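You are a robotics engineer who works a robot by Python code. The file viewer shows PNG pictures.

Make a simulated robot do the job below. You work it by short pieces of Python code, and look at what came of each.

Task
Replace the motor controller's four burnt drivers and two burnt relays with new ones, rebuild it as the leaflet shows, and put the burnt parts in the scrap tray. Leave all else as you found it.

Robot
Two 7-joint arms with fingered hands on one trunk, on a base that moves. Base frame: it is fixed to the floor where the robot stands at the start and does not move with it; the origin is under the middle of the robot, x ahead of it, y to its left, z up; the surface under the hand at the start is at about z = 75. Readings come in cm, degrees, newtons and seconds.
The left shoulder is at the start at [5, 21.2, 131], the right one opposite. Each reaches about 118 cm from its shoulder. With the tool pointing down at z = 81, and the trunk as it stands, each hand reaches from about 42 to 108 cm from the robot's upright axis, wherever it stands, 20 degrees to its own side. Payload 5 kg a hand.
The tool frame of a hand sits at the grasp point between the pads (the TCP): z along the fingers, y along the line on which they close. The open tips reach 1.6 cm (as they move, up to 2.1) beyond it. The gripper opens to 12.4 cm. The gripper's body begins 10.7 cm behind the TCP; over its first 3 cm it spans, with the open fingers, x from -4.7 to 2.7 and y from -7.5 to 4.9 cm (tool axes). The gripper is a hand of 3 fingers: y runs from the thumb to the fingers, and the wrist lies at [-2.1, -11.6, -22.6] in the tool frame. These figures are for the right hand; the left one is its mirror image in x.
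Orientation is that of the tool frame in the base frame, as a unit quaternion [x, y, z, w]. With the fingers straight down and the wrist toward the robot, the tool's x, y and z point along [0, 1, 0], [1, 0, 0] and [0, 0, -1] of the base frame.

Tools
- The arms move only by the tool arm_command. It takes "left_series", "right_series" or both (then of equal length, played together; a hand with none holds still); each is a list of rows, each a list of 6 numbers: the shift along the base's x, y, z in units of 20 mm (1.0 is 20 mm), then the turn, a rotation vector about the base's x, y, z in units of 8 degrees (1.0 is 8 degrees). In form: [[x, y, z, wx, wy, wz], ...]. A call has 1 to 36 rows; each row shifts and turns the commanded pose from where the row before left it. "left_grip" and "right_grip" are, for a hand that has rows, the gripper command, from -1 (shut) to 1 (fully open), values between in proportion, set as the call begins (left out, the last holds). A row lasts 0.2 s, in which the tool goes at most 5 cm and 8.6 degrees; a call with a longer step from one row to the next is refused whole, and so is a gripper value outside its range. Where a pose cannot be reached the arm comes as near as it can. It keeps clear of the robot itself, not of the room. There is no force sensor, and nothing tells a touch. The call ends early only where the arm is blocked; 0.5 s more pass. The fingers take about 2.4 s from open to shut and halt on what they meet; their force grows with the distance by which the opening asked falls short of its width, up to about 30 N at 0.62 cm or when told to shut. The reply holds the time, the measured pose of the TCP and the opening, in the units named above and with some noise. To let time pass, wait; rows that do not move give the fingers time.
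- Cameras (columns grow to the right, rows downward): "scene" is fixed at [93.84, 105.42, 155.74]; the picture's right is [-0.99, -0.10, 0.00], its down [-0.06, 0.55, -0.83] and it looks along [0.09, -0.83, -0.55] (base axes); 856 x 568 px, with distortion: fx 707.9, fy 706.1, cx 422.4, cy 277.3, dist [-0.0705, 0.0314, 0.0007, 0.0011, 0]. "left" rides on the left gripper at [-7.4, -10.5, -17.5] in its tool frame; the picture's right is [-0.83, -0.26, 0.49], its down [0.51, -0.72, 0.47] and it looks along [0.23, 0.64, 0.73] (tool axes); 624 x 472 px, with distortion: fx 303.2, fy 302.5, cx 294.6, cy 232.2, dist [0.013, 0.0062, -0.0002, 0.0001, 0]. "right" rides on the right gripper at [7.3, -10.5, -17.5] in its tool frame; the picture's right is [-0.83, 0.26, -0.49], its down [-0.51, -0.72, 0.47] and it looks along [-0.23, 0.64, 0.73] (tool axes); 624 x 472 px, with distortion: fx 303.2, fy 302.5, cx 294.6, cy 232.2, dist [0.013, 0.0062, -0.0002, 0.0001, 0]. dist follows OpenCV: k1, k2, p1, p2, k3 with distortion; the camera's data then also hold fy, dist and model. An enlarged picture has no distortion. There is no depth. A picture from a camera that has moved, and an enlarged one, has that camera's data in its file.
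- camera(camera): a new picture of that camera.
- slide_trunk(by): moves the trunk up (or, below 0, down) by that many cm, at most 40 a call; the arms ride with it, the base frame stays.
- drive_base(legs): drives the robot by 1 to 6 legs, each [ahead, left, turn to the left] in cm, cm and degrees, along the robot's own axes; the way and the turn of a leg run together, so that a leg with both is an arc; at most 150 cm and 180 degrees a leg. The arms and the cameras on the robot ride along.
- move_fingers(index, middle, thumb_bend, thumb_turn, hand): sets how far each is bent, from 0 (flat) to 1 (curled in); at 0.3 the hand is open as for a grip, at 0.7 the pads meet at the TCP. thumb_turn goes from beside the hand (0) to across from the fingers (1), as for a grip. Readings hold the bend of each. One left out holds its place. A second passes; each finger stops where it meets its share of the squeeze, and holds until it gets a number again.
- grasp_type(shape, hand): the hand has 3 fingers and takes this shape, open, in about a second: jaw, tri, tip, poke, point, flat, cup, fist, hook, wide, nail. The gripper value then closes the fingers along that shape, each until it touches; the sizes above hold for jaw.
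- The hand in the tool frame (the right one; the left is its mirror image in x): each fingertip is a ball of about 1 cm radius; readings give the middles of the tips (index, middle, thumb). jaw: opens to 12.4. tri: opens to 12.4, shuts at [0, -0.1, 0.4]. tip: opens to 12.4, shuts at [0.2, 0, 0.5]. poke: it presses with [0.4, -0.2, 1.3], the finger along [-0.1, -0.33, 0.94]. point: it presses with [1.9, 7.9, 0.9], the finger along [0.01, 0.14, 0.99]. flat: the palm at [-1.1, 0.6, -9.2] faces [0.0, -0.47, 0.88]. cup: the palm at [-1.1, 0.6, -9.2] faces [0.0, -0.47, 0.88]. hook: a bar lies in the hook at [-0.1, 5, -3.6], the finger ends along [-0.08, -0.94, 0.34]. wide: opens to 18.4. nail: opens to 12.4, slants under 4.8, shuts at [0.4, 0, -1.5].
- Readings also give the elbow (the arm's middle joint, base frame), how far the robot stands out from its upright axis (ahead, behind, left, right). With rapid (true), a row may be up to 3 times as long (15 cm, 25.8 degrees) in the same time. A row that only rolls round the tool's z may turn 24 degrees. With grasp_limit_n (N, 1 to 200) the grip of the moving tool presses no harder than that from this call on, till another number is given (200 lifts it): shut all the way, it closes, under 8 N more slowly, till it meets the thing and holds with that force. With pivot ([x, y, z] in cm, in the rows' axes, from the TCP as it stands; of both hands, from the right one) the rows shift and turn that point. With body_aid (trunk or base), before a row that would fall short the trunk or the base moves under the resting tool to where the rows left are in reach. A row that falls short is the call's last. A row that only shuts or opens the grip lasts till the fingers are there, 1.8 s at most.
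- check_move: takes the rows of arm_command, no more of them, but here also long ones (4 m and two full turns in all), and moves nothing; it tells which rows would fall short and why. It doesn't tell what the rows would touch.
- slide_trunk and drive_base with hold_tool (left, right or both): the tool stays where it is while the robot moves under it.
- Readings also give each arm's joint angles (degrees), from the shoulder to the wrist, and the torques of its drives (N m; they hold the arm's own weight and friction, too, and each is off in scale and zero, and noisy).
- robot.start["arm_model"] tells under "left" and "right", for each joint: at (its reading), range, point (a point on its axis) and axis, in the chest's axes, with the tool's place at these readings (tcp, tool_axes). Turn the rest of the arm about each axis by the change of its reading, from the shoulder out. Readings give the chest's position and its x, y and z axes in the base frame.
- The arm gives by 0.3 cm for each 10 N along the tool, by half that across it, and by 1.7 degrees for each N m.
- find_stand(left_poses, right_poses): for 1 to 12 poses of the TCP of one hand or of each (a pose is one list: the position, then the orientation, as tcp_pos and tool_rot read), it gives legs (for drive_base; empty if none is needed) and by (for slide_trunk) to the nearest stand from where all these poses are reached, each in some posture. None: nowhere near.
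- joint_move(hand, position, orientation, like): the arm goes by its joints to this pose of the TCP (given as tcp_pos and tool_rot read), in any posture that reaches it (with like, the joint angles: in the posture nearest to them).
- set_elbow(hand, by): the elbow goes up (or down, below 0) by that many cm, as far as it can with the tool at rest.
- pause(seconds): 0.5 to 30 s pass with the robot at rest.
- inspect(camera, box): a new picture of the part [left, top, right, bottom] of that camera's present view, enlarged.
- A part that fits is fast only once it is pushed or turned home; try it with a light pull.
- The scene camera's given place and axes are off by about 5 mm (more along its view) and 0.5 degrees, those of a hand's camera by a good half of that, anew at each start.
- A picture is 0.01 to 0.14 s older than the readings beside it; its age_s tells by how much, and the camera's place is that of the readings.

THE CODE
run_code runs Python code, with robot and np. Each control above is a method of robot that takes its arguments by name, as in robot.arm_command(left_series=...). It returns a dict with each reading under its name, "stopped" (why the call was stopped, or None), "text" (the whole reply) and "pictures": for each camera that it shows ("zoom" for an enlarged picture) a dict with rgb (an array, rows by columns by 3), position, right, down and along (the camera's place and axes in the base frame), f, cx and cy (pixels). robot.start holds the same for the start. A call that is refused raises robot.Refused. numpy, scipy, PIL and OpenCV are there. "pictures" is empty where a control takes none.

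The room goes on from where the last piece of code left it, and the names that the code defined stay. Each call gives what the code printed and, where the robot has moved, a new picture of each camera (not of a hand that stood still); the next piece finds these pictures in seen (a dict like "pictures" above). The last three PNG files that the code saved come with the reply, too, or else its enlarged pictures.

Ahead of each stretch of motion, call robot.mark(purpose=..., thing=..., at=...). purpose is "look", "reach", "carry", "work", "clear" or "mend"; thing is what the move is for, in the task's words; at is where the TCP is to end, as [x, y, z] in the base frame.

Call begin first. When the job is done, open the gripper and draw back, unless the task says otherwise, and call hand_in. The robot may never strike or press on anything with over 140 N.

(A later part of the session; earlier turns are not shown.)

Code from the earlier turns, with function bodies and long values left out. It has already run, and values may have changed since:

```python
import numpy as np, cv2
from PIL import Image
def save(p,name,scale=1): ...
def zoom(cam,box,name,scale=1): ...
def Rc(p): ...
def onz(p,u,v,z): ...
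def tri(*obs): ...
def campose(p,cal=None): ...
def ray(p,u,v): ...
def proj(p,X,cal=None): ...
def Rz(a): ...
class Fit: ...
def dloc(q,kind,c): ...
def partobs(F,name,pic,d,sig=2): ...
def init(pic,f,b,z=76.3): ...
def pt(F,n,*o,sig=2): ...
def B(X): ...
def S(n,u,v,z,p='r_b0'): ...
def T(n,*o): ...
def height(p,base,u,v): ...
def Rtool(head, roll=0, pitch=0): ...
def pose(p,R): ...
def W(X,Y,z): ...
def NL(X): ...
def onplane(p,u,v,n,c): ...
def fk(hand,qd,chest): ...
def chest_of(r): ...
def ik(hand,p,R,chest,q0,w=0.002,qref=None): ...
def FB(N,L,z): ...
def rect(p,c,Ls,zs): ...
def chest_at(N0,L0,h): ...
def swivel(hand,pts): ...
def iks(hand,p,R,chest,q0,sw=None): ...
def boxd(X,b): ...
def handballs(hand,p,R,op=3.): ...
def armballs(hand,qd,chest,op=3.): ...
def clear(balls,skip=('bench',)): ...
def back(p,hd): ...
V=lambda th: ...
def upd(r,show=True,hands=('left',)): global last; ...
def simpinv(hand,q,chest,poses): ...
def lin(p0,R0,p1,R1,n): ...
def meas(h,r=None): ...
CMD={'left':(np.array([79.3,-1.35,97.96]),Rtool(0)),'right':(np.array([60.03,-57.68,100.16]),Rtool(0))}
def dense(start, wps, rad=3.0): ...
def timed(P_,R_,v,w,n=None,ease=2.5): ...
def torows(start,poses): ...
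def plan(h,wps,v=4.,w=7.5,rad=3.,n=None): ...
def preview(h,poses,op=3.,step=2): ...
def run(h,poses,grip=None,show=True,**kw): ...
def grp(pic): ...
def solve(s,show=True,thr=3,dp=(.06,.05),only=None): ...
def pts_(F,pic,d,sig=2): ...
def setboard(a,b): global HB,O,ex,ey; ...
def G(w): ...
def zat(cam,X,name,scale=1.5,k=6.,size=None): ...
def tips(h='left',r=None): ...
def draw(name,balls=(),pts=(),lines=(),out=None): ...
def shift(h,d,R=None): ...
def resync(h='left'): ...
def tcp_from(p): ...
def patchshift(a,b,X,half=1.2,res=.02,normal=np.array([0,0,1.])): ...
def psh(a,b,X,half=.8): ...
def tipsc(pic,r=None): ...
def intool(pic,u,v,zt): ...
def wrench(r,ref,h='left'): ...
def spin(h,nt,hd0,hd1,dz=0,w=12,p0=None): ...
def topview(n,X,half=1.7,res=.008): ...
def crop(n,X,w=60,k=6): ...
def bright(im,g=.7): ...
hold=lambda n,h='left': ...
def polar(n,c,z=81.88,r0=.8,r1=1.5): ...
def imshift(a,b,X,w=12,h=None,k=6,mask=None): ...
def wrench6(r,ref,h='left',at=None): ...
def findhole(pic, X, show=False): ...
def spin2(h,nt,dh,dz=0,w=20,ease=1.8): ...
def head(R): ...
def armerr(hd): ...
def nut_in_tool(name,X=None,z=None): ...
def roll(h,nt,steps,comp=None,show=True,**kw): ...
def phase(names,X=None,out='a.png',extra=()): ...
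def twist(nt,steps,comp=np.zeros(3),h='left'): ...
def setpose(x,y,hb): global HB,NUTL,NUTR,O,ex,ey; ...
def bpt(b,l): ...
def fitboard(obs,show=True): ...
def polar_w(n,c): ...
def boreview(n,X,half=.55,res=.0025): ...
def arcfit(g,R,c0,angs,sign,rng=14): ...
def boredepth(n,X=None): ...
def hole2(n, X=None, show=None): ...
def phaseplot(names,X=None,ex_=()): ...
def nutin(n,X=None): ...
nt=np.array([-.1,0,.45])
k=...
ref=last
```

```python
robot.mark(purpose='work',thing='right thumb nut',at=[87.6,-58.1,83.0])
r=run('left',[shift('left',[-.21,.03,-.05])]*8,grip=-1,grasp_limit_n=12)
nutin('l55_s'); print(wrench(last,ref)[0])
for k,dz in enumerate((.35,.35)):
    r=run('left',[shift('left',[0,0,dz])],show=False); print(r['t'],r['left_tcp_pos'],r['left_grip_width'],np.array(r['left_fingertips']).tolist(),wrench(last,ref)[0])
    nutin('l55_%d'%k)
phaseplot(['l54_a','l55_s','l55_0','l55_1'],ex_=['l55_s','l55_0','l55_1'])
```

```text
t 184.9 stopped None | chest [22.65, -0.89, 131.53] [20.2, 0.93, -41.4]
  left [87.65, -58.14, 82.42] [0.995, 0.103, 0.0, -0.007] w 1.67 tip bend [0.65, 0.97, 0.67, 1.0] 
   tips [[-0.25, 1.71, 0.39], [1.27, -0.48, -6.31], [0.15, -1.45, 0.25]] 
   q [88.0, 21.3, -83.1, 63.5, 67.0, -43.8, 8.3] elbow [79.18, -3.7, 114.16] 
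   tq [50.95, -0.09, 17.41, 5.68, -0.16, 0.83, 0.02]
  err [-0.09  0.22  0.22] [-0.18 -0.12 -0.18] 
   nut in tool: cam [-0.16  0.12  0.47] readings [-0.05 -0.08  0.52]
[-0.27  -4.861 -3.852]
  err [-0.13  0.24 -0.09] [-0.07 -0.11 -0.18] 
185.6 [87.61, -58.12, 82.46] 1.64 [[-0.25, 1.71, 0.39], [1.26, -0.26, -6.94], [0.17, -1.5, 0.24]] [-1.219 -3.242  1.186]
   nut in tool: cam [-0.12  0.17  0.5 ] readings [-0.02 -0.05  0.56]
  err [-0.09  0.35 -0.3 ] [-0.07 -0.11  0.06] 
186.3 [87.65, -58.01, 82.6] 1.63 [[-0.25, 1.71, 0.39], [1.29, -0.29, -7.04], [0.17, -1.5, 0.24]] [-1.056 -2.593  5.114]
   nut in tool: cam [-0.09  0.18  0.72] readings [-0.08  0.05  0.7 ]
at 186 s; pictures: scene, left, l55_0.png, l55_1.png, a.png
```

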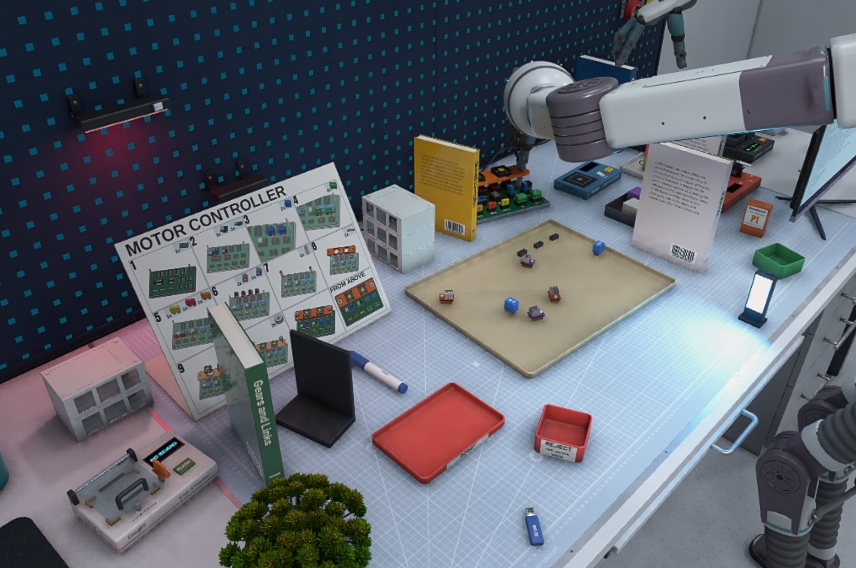

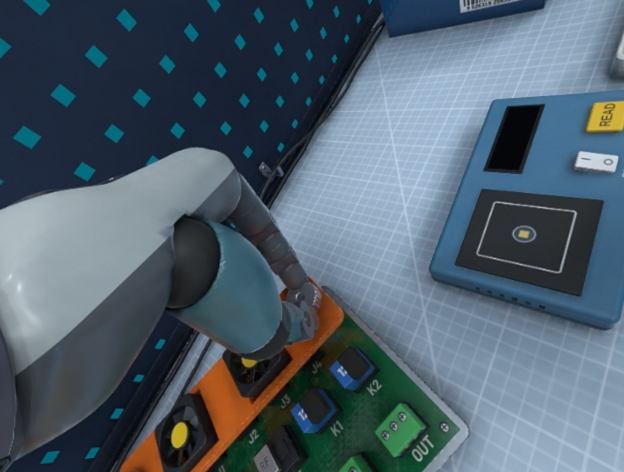

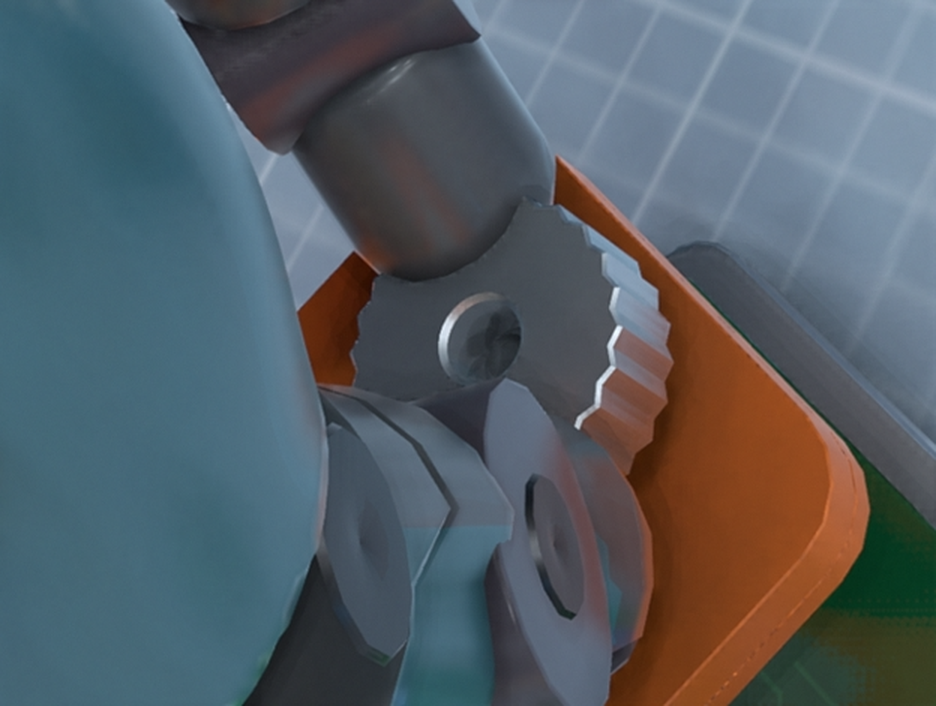

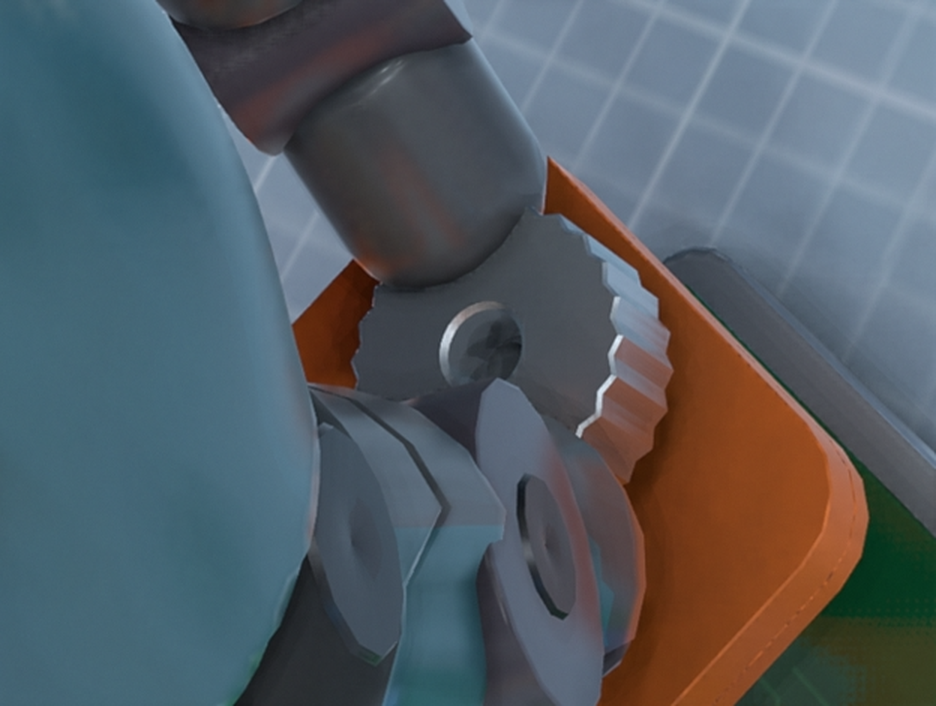

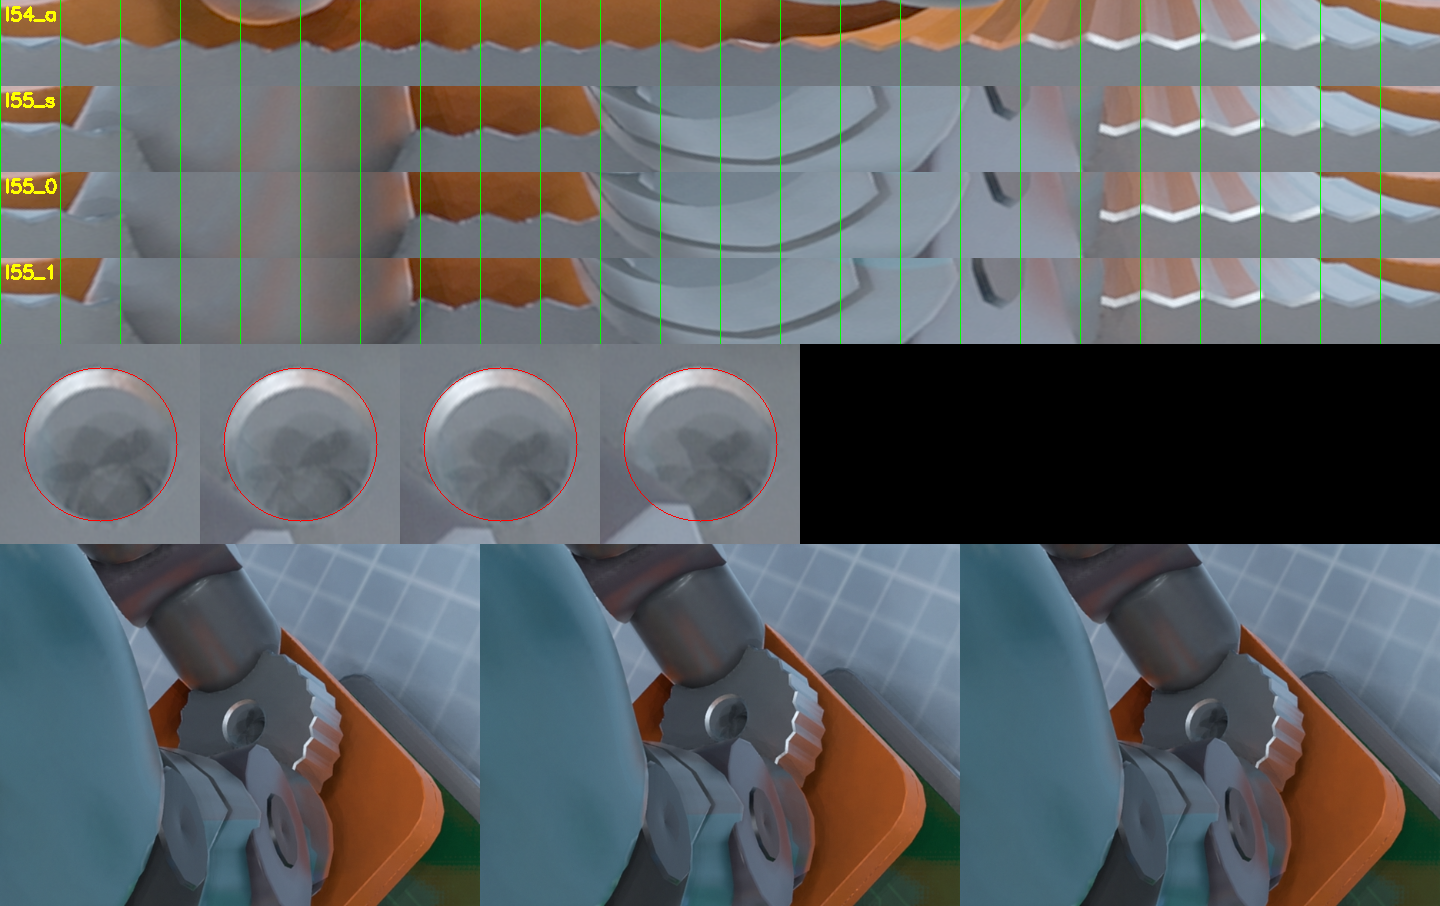

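```python
nt=np.array([-.05,0.05,.6]); corr=np.zeros(3)
for k in range(10):
    poses=twist(nt,[5,5.],comp=corr+[0,.005,0])
    r=run('left',poses,show=False); print(r['t'],r['left_tcp_pos'],r['left_grip_width'],np.array(r['left_fingertips']).tolist())
    t,t2=nutin('l56_%d'%k); x=(t[0]+t2[0])/2
    corr=CMD['left'][1]@np.array([np.clip(x+.07,-.2,.2)*.8,0,0])*[1,1,0] if abs(x+.07)>.1 else np.zeros(3)
    if abs(r['left_fingertips'][2][0])>.5 or r['left_grip_width']<.6 or abs(x+.1)>.45: break
phaseplot(['l55_1']+['l56_%d'%j for j in range(k+1)],ex_=['l56_0','l56_%d'%((k+1)//2),'l56_%d'%k])
```

```text
err [-0.28  0.19  0.34] [-0.3  -0.02  0.15] 
187.0 [87.45, -58.16, 83.24] 1.27 [[-0.4, 1.29, 0.33], [1.29, -0.29, -7.04], [0.2, -0.88, 0.16]]
   nut in tool: cam [0.1  0.44 1.35] readings [ 0.16 -0.02  1.34]
  err [-0.23  0.21  0.29] [-0.28 -0.01 -0.42] 
187.8 [87.64, -58.07, 83.19] 1.28 [[-0.42, 1.23, 0.26], [1.29, -0.29, -7.04], [0.2, -0.88, 0.16]]
   nut in tool: cam [0.16 0.37 1.39] readings [-0.04 -0.02  1.29]
  err [-0.22  0.25  0.41] [-0.29 -0.25 -0.42] 
188.6 [87.72, -57.97, 83.31] 1.31 [[-0.42, 1.23, 0.26], [1.29, -0.29, -7.04], [0.2, -0.88, 0.16]]
   nut in tool: cam [0.16 0.33 1.42] readings [-0.17 -0.    1.41]
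  err [-0.16  0.25  0.43] [-0.1  -0.02 -0.15] 
189.3 [87.77, -57.96, 83.33] 1.31 [[-0.4, 1.13, 0.25], [1.29, -0.29, -7.04], [0.26, -0.96, 0.21]]
   nut in tool: cam [-0.2  -0.09  1.47] readings [-0.2  -0.06  1.43]
  err [-0.16  0.34  0.46] [-0.12 -0.13 -0.41] 
190.1 [87.7, -57.95, 83.36] 1.31 [[-0.4, 1.13, 0.25], [1.29, -0.29, -7.04], [0.39, -0.99, 0.19]]
   nut in tool: cam [-0.15 -0.04  1.54] readings [-0.16 -0.03  1.46]
  err [-0.08  0.24  0.43] [-0.46 -0.35 -0.23] 
190.8 [87.77, -58.05, 83.33] 1.3 [[-0.4, 1.13, 0.25], [1.29, -0.29, -7.04], [0.67, -0.87, 0.15]]
   nut in tool: cam [-0.19 -0.11  1.53] readings [-0.07 -0.16  1.43]
at 191 s; pictures: scene, left, l56_4.png, l56_5.png, a.png
```

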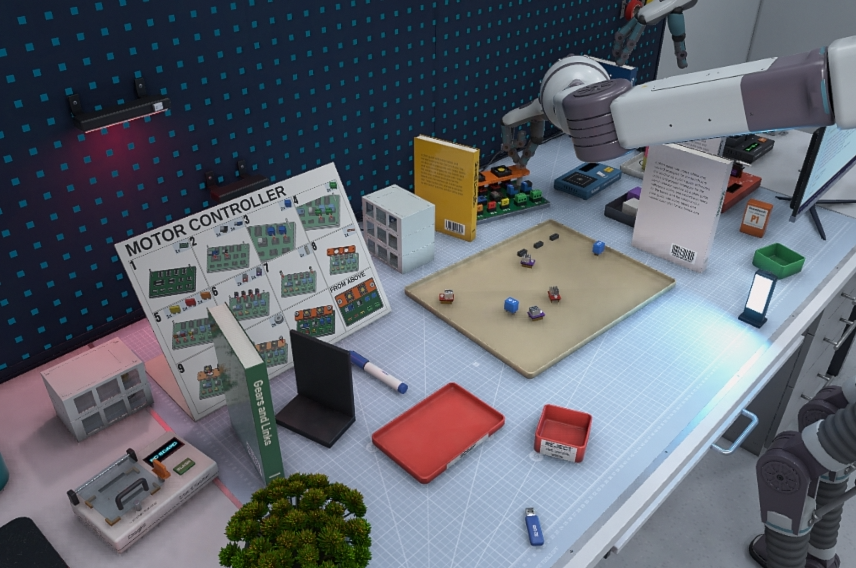

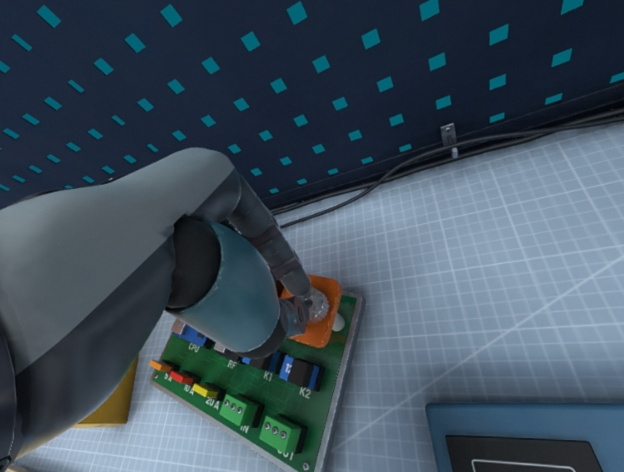

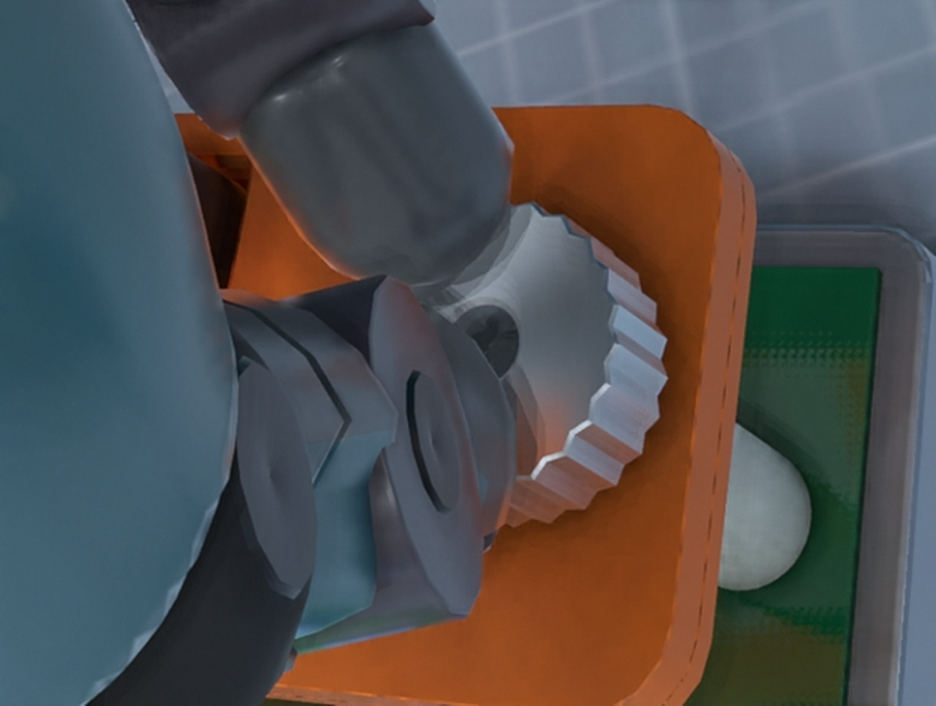

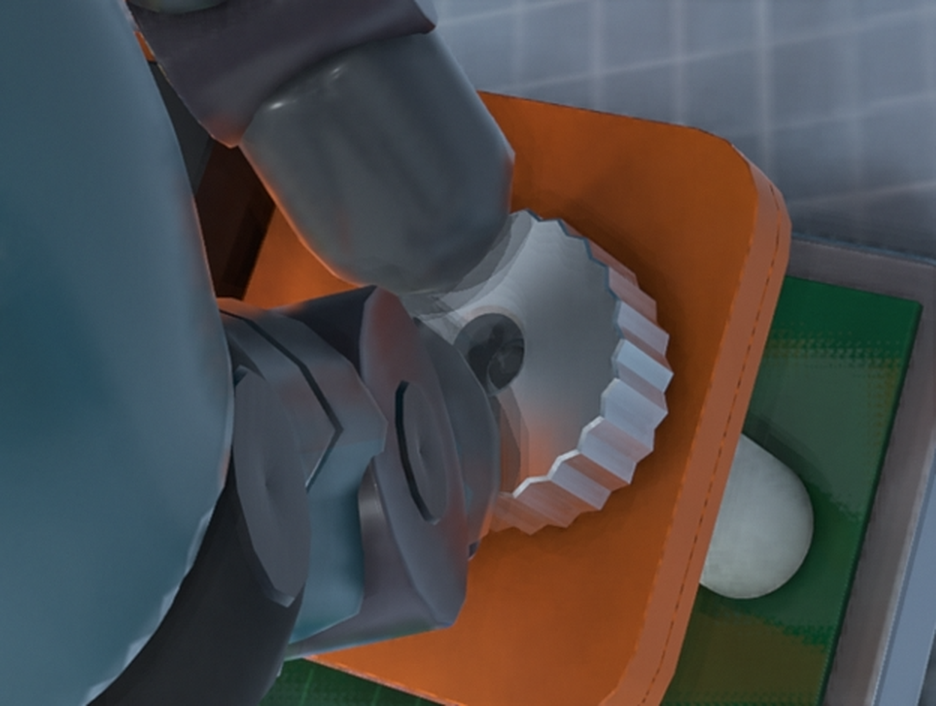

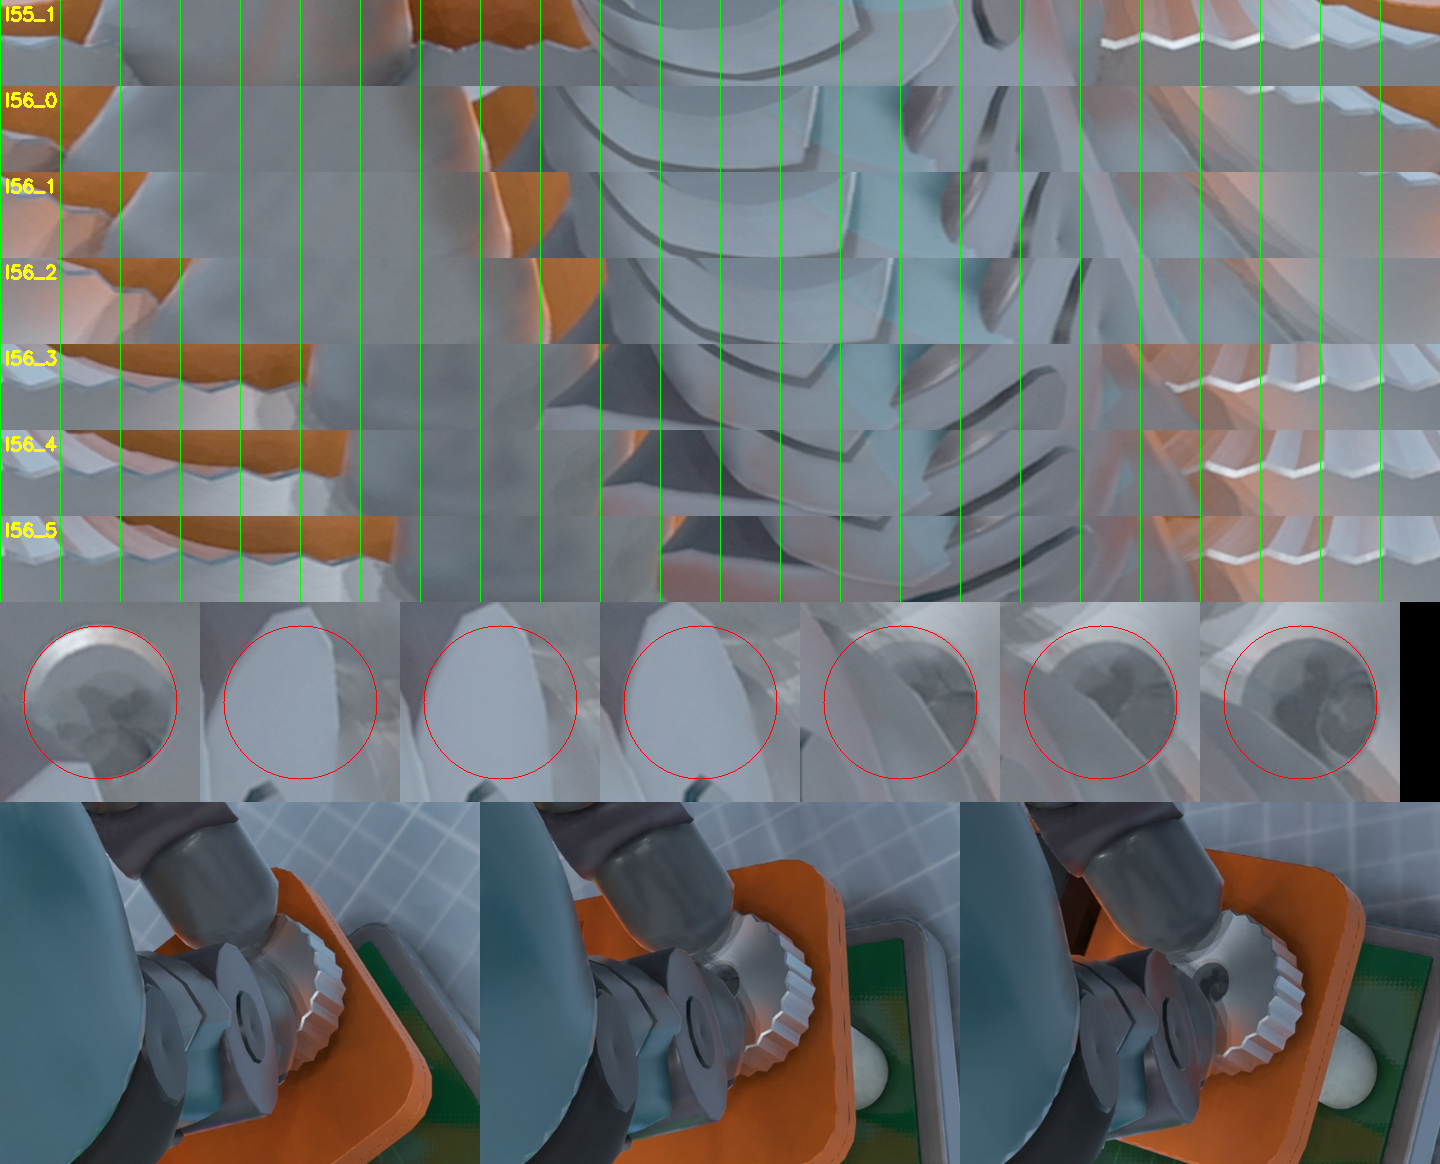

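```python
robot.mark(purpose='mend',thing='right thumb nut',at=[87.6,-58.1,82.4])
R1=Rtool(-80,0,1); a=np.array([87.76,-58.33,82.2])
poses=[shift('left',[0,0,.1])]*2+plan('left',[(a+[0,0,.7],Rtool(-50,0,1)),(a+[0,0,.4],Rtool(-72,0,1)),(a,R1)],v=1,w=8.4,rad=.1)
r=run('left',poses,grip=G(3.2),grasp_limit_n=200); ref=last
nutin('l57_a'); phaseplot(['l55_1','l57_a'])
```

```text
t 193.6 stopped None | chest [22.74, -0.91, 131.67] [20.2, 0.93, -41.4]
  left [87.68, -58.28, 82.3] [0.996, 0.086, -0.001, -0.007] w 3.15 tip bend [0.58, 0.93, 0.59, 1.0] 
   tips [[-0.04, 2.57, 0.64], [1.31, -0.51, -5.67], [-0.03, -2.71, 0.36]] 
   q [88.7, 20.9, -84.4, 62.2, 70.5, -42.8, 4.6] elbow [79.62, -4.38, 114.74] 
   tq [53.67, 2.46, 17.61, 5.05, -0.13, 0.16, 0.0]
  err [-0.08  0.05  0.1 ] [-0.2   0.01 -0.13] 
   nut in tool: cam [-0.09 -0.03  0.52] readings [-0.06 -0.22  0.4 ]
at 194 s; pictures: scene, left, l57_a.png, a.png
```

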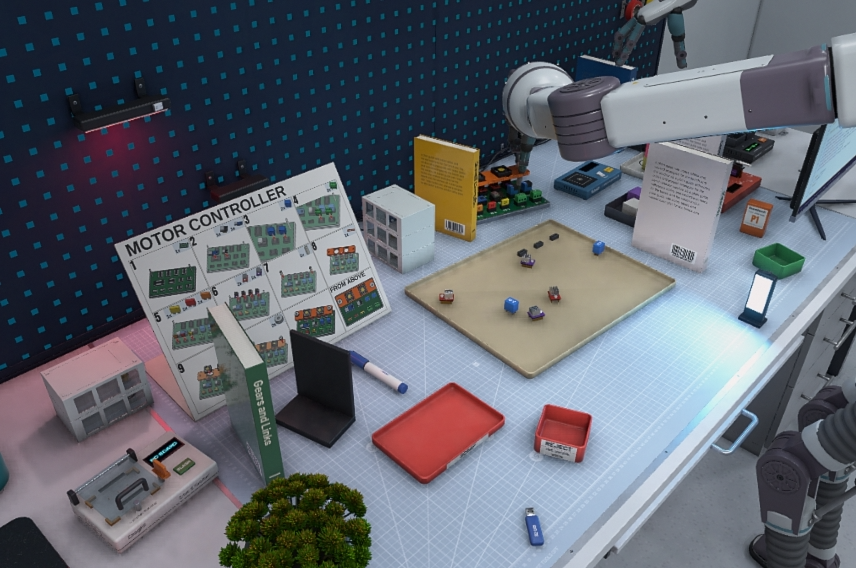

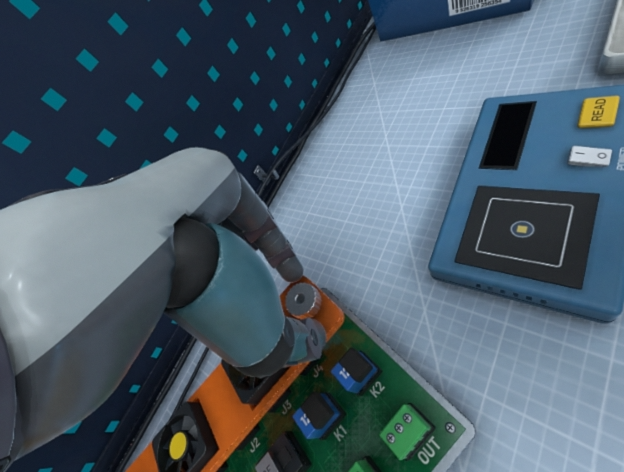

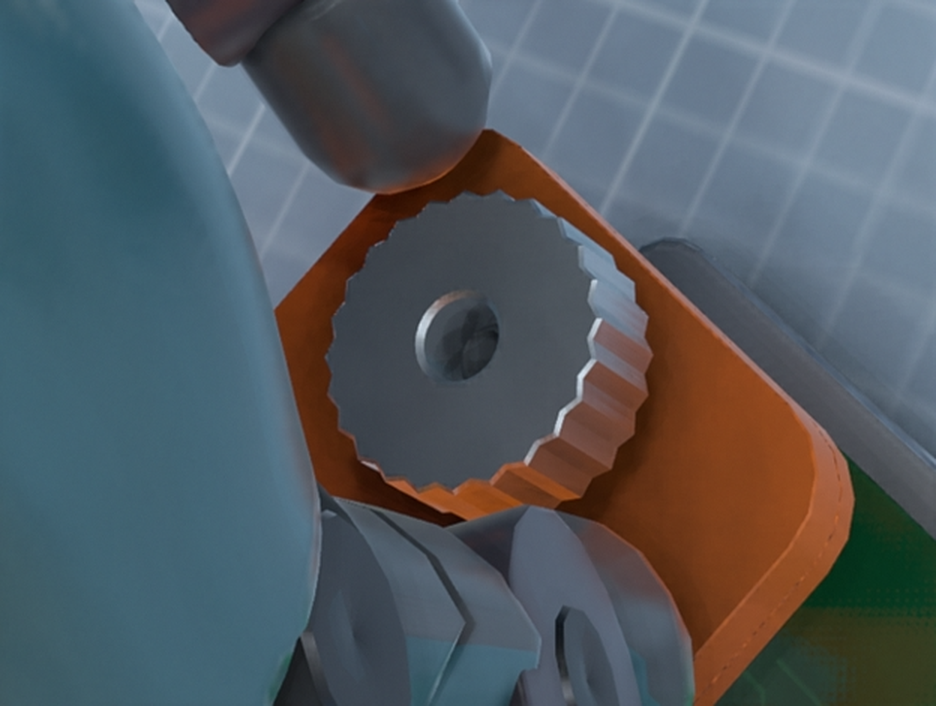

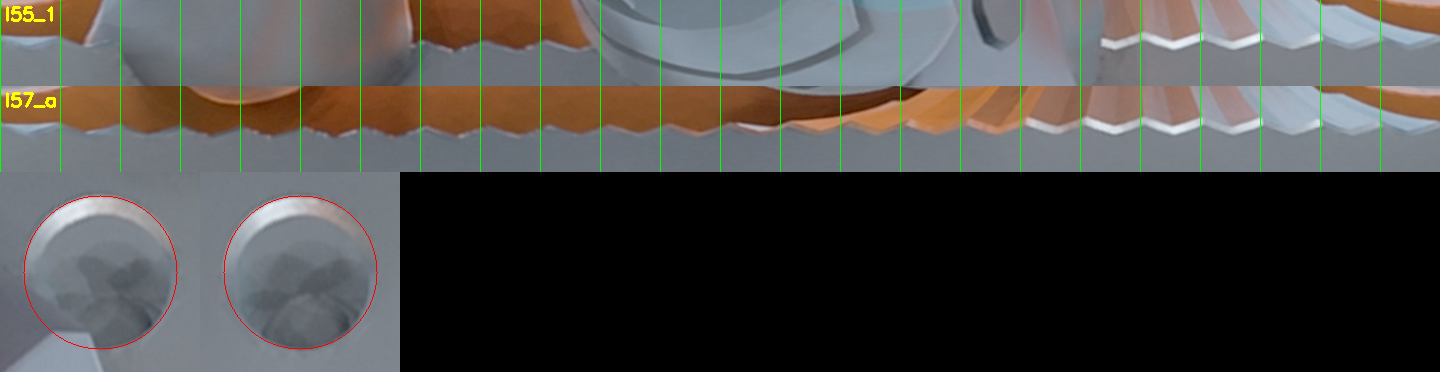

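```python
robot.mark(purpose='work',thing='right thumb nut',at=[87.6,-58.1,82.3])
r=run('left',[shift('left',[-.02,.06,-.1])]*7,grip=-1,grasp_limit_n=14)
nutin('l58_s')
def turnsteps(tag,steps,X=None,x0=-.05,lim=.5):
    corr=np.zeros(3); nt=np.array([x0,0,.45]); names=[]
    for k,a in enumerate(steps):
        n=int(np.ceil(abs(a)/8.4)); r=run('left',twist(nt,[a/n]*n,comp=corr),show=False); print(r['t'],r['left_tcp_pos'],r['left_grip_width'],np.array(r['left_fingertips']).tolist())
        names.append('%s_%d'%(tag,k)); t,t2=nutin(names[-1],X); x=(t[0]+t2[0])/2-x0
        corr=CMD['left'][1]@np.array([np.clip(x,-.25,.25),0,0])*[1,1,0] if abs(x)>.1 else np.zeros(3)
        if abs(r['left_fingertips'][2][0])>lim or r['left_grip_width']<.6 or abs(x)>.45 or t2[2]>.9: break
    return names
nm=turnsteps('l58',[10]*9)
phaseplot(['l57_a','l58_s']+nm,ex_=[nm[0],nm[len(nm)//2],nm[-1]])
```

```text
t 195.5 stopped None | chest [22.58, -0.87, 131.6] [20.21, 0.93, -41.3]
  left [87.61, -57.93, 82.5] [0.996, 0.087, -0.001, -0.007] w 1.5 tip bend [0.6, 0.93, 0.69, 1.0] 
   tips [[-0.19, 2.47, 0.51], [1.26, -0.35, -5.68], [0.08, -1.6, 0.45]] 
   q [88.7, 21.3, -84.4, 62.7, 70.3, -42.9, 5.0] elbow [79.63, -4.03, 114.76] 
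   tq [47.99, -0.42, 15.46, 5.52, -0.2, 0.65, 0.12]
  err [-0.13  0.34  0.4 ] [-0.2   0.01 -0.02] 
   nut in tool: cam [-0.11  0.29  0.56] readings [-0.05  0.14  0.6 ]
  err [0.45 0.61 0.3 ] [ 0.06 -0.05  0.28] 
196.5 [88.19, -57.65, 82.4] 1.3 [[-0.32, 1.65, 0.45], [1.17, -0.34, -6.83], [0.57, -0.86, 0.27]]
   nut in tool: cam [-0.78  0.12  0.39] readings [-0.71  0.19  0.49]
at 196 s; pictures: scene, left, l58_s.png, l58_0.png, a.png
```

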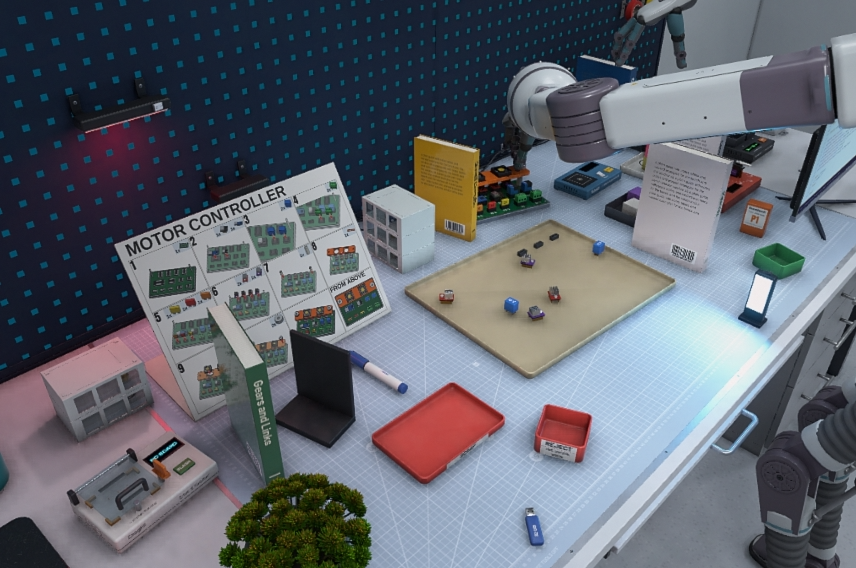

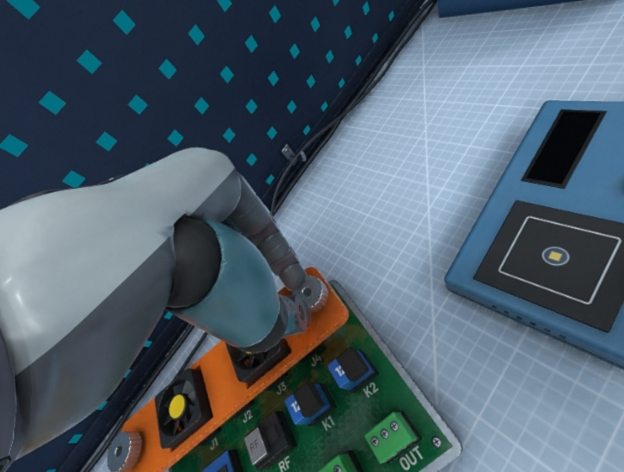

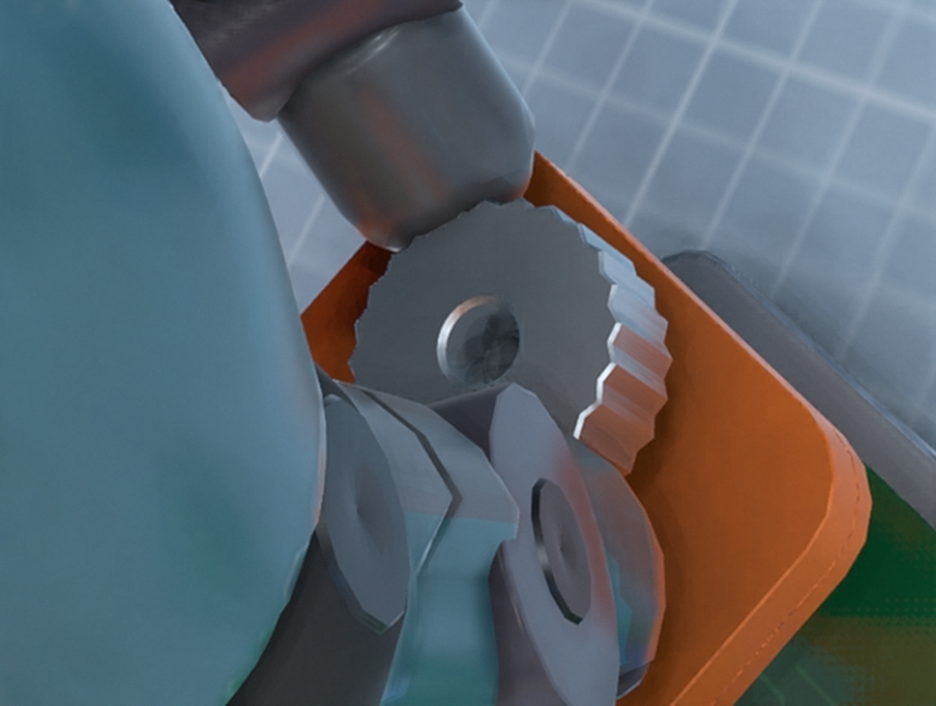

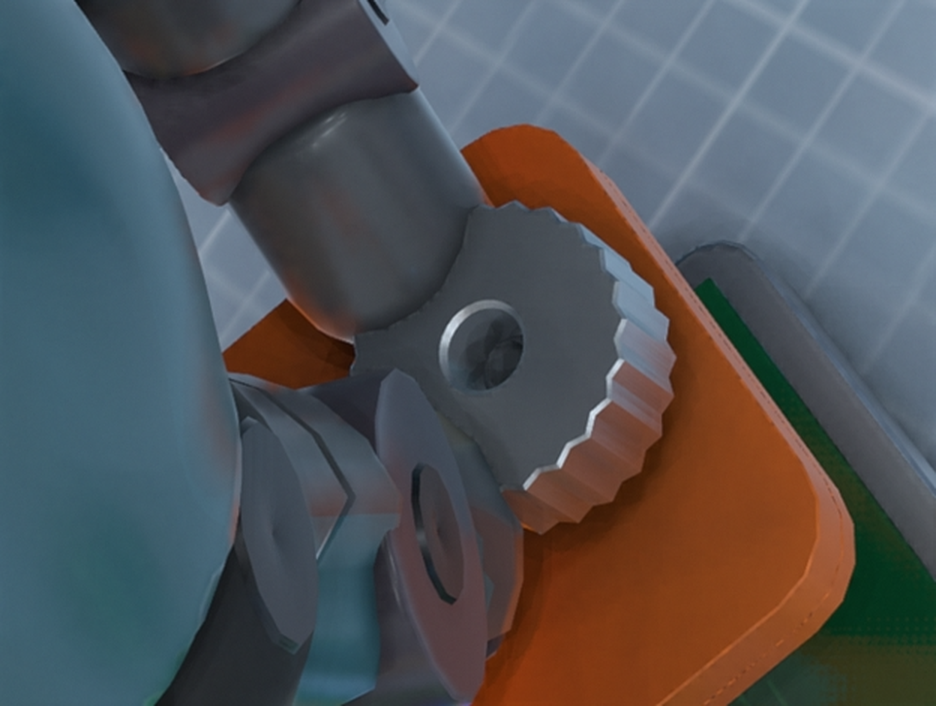

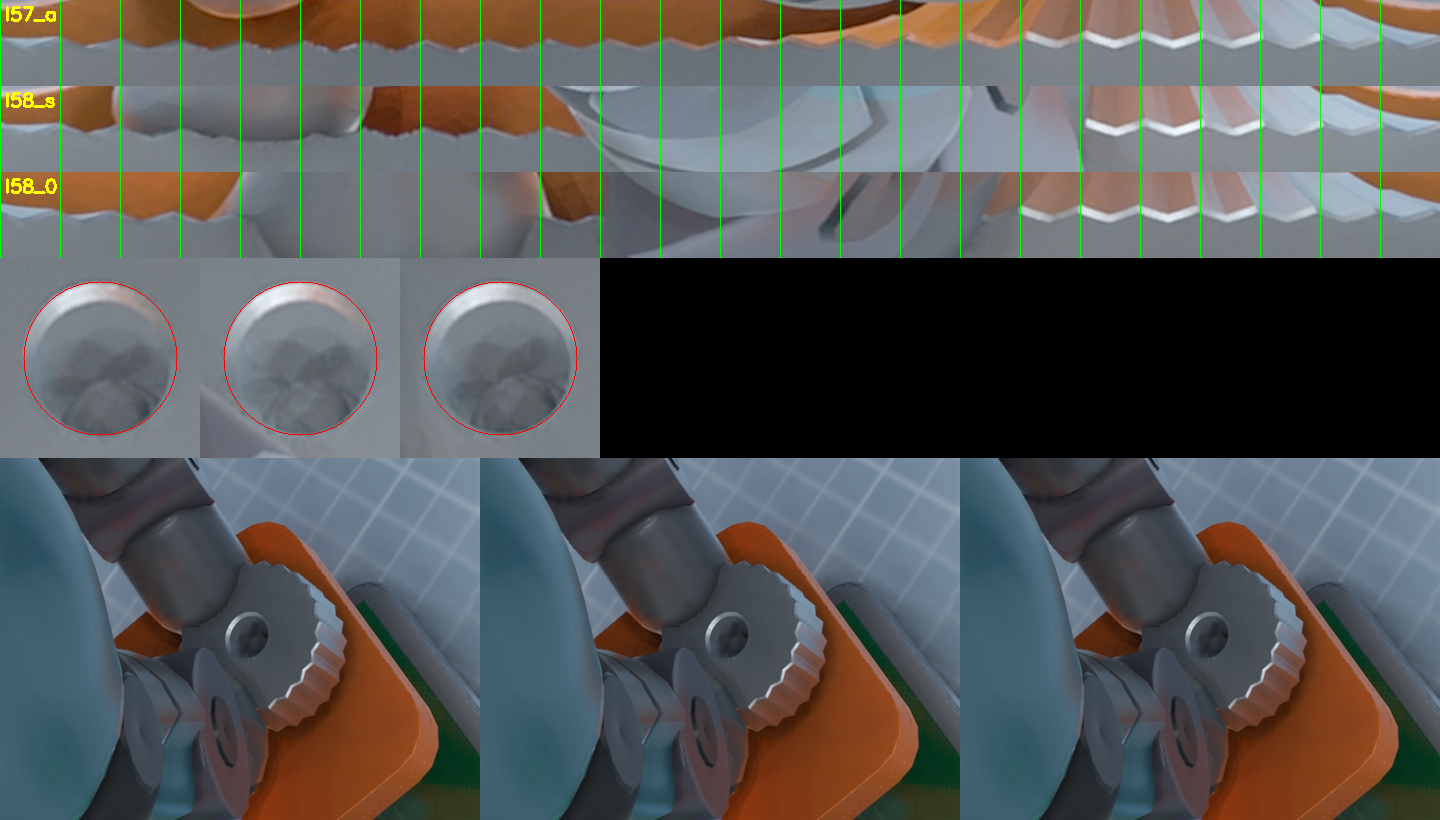

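```python
robot.mark(purpose='mend',thing='right thumb nut',at=[87.4,-58.1,82.4])
R1=Rtool(-72,0,-2.5); a=np.array([87.5,-58.33,82.25])
r=run('left',hold(2)+[(a+[.1,0,.15],Rtool(-71,0,-1)),(a,R1),(a,R1)],grip=G(3.0),grasp_limit_n=200); ref=last
nutin('l59_a'); phaseplot(['l57_a','l59_a'])
```

```text
t 198.3 stopped None | chest [22.84, -0.86, 131.7] [20.2, 0.93, -41.4]
  left [87.23, -58.13, 82.45] [0.987, 0.157, 0.004, 0.022] w 2.85 tip bend [0.59, 0.93, 0.61, 1.0] 
   tips [[-0.18, 2.55, 0.45], [1.26, -0.51, -5.57], [0.02, -2.58, 0.34]] 
   q [87.6, 23.0, -84.7, 68.0, 57.5, -41.4, 22.9] elbow [80.1, -2.54, 113.76] 
   tq [51.18, 2.44, 18.15, 4.54, -0.38, 0.27, -0.03]
  err [-0.27  0.2   0.2 ] [-0.04 -0.07  0.08] 
   nut in tool: cam [0.17 0.19 0.68] readings [0.35 0.03 0.55]
at 198 s; pictures: scene, left, l59_a.png, a.png
```

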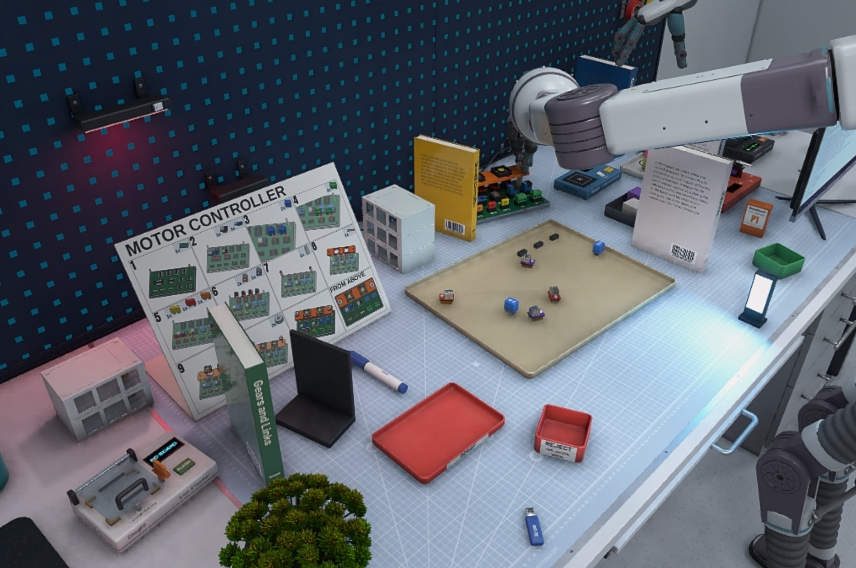

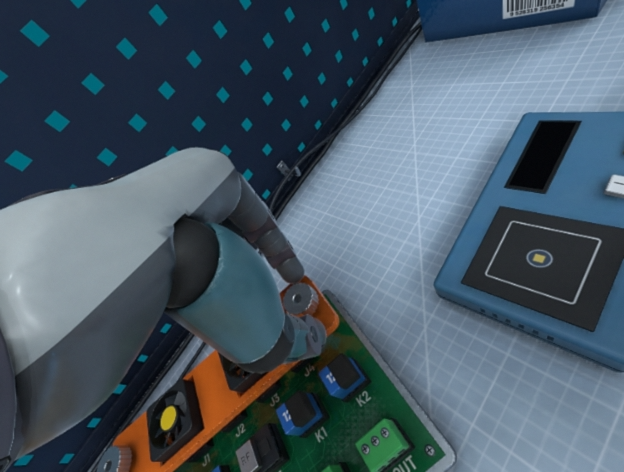

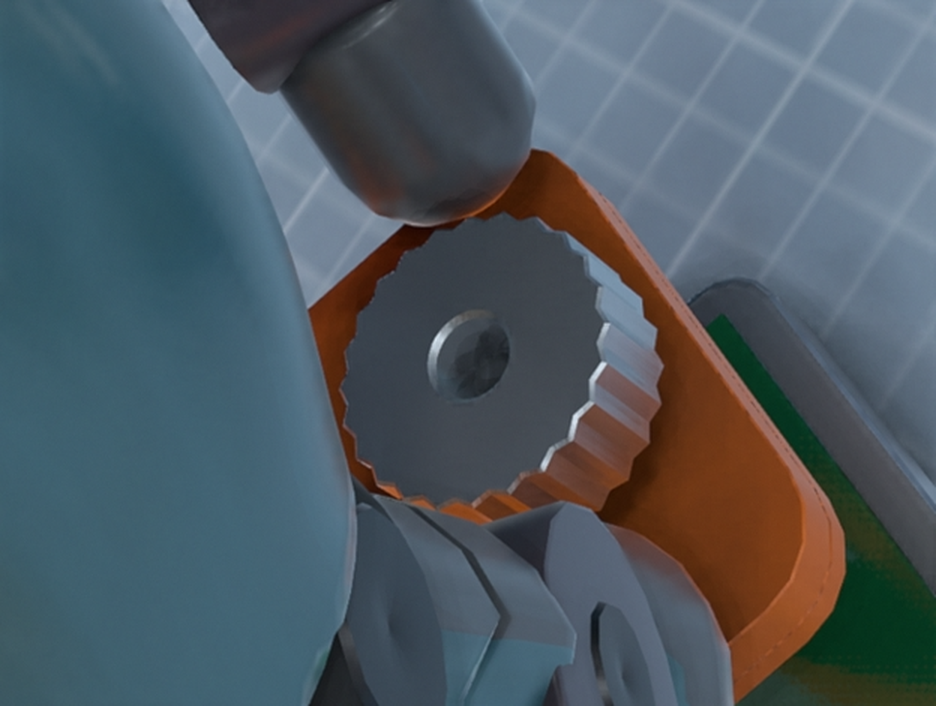

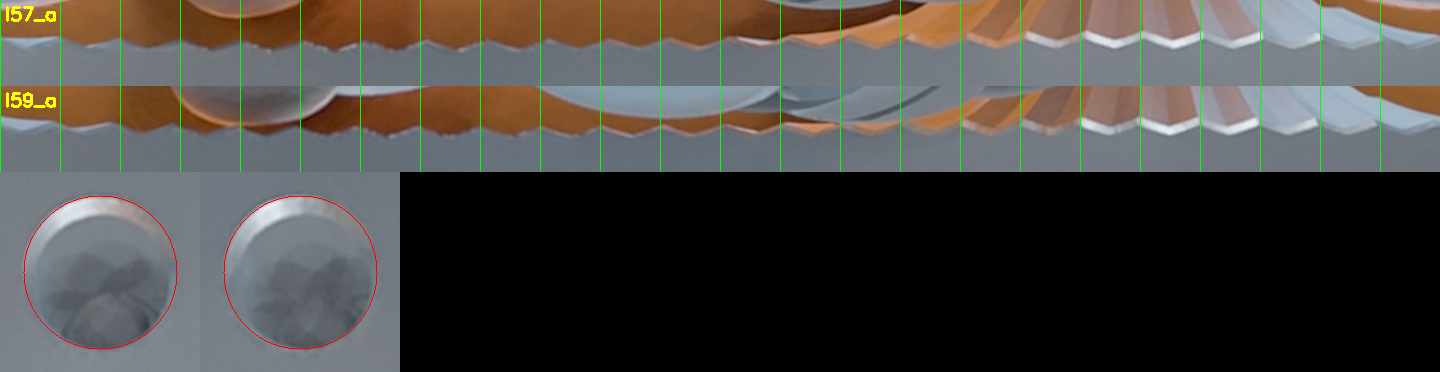

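```python
robot.mark(purpose='work',thing='right thumb nut',at=[87.4,-58.1,82.4])
r=run('left',[shift('left',[.06,-.05,-.02])]*7,grip=-1,grasp_limit_n=11)
nutin('l60_s')
nm=turnsteps('l60',[5]*6,x0=.15)
phaseplot(['l59_a','l60_s']+nm,ex_=[nm[0],nm[len(nm)//2],nm[-1]])
```

```text
t 200.6 stopped None | chest [22.61, -0.89, 131.75] [20.2, 0.93, -41.4]
  left [86.89, -58.44, 82.56] [0.988, 0.155, 0.0, 0.023] w 0.61 tip bend [0.68, 1.0, 0.66, 1.0] 
   tips [[-0.41, 1.07, 0.58], [1.34, -0.41, -6.9], [-0.31, -1.58, 0.32]] 
   q [87.6, 22.7, -84.6, 67.8, 57.7, -41.3, 22.8] elbow [79.9, -2.95, 113.64] 
   tq [52.36, 12.86, 17.63, -1.08, -2.16, -1.18, -0.54]
  err [-0.67 -0.06  0.33] [-0.22  0.36 -0.18] 
   nut in tool: cam [0.94 0.22 0.55] readings [ 0.78 -0.17  0.64]
  err [-0.8  -0.22  0.29] [-0.19  0.58 -0.39] 
201.4 [86.76, -58.61, 82.52] 0.57 [[-0.35, 0.87, 0.47], [1.31, -0.38, -7.07], [-0.43, -1.4, 0.29]]
   nut in tool: cam [ 0.94 -0.32  0.5 ] readings [ 0.97 -0.21  0.6 ]
at 201 s; pictures: scene, left, l60_s.png, l60_0.png, a.png
```

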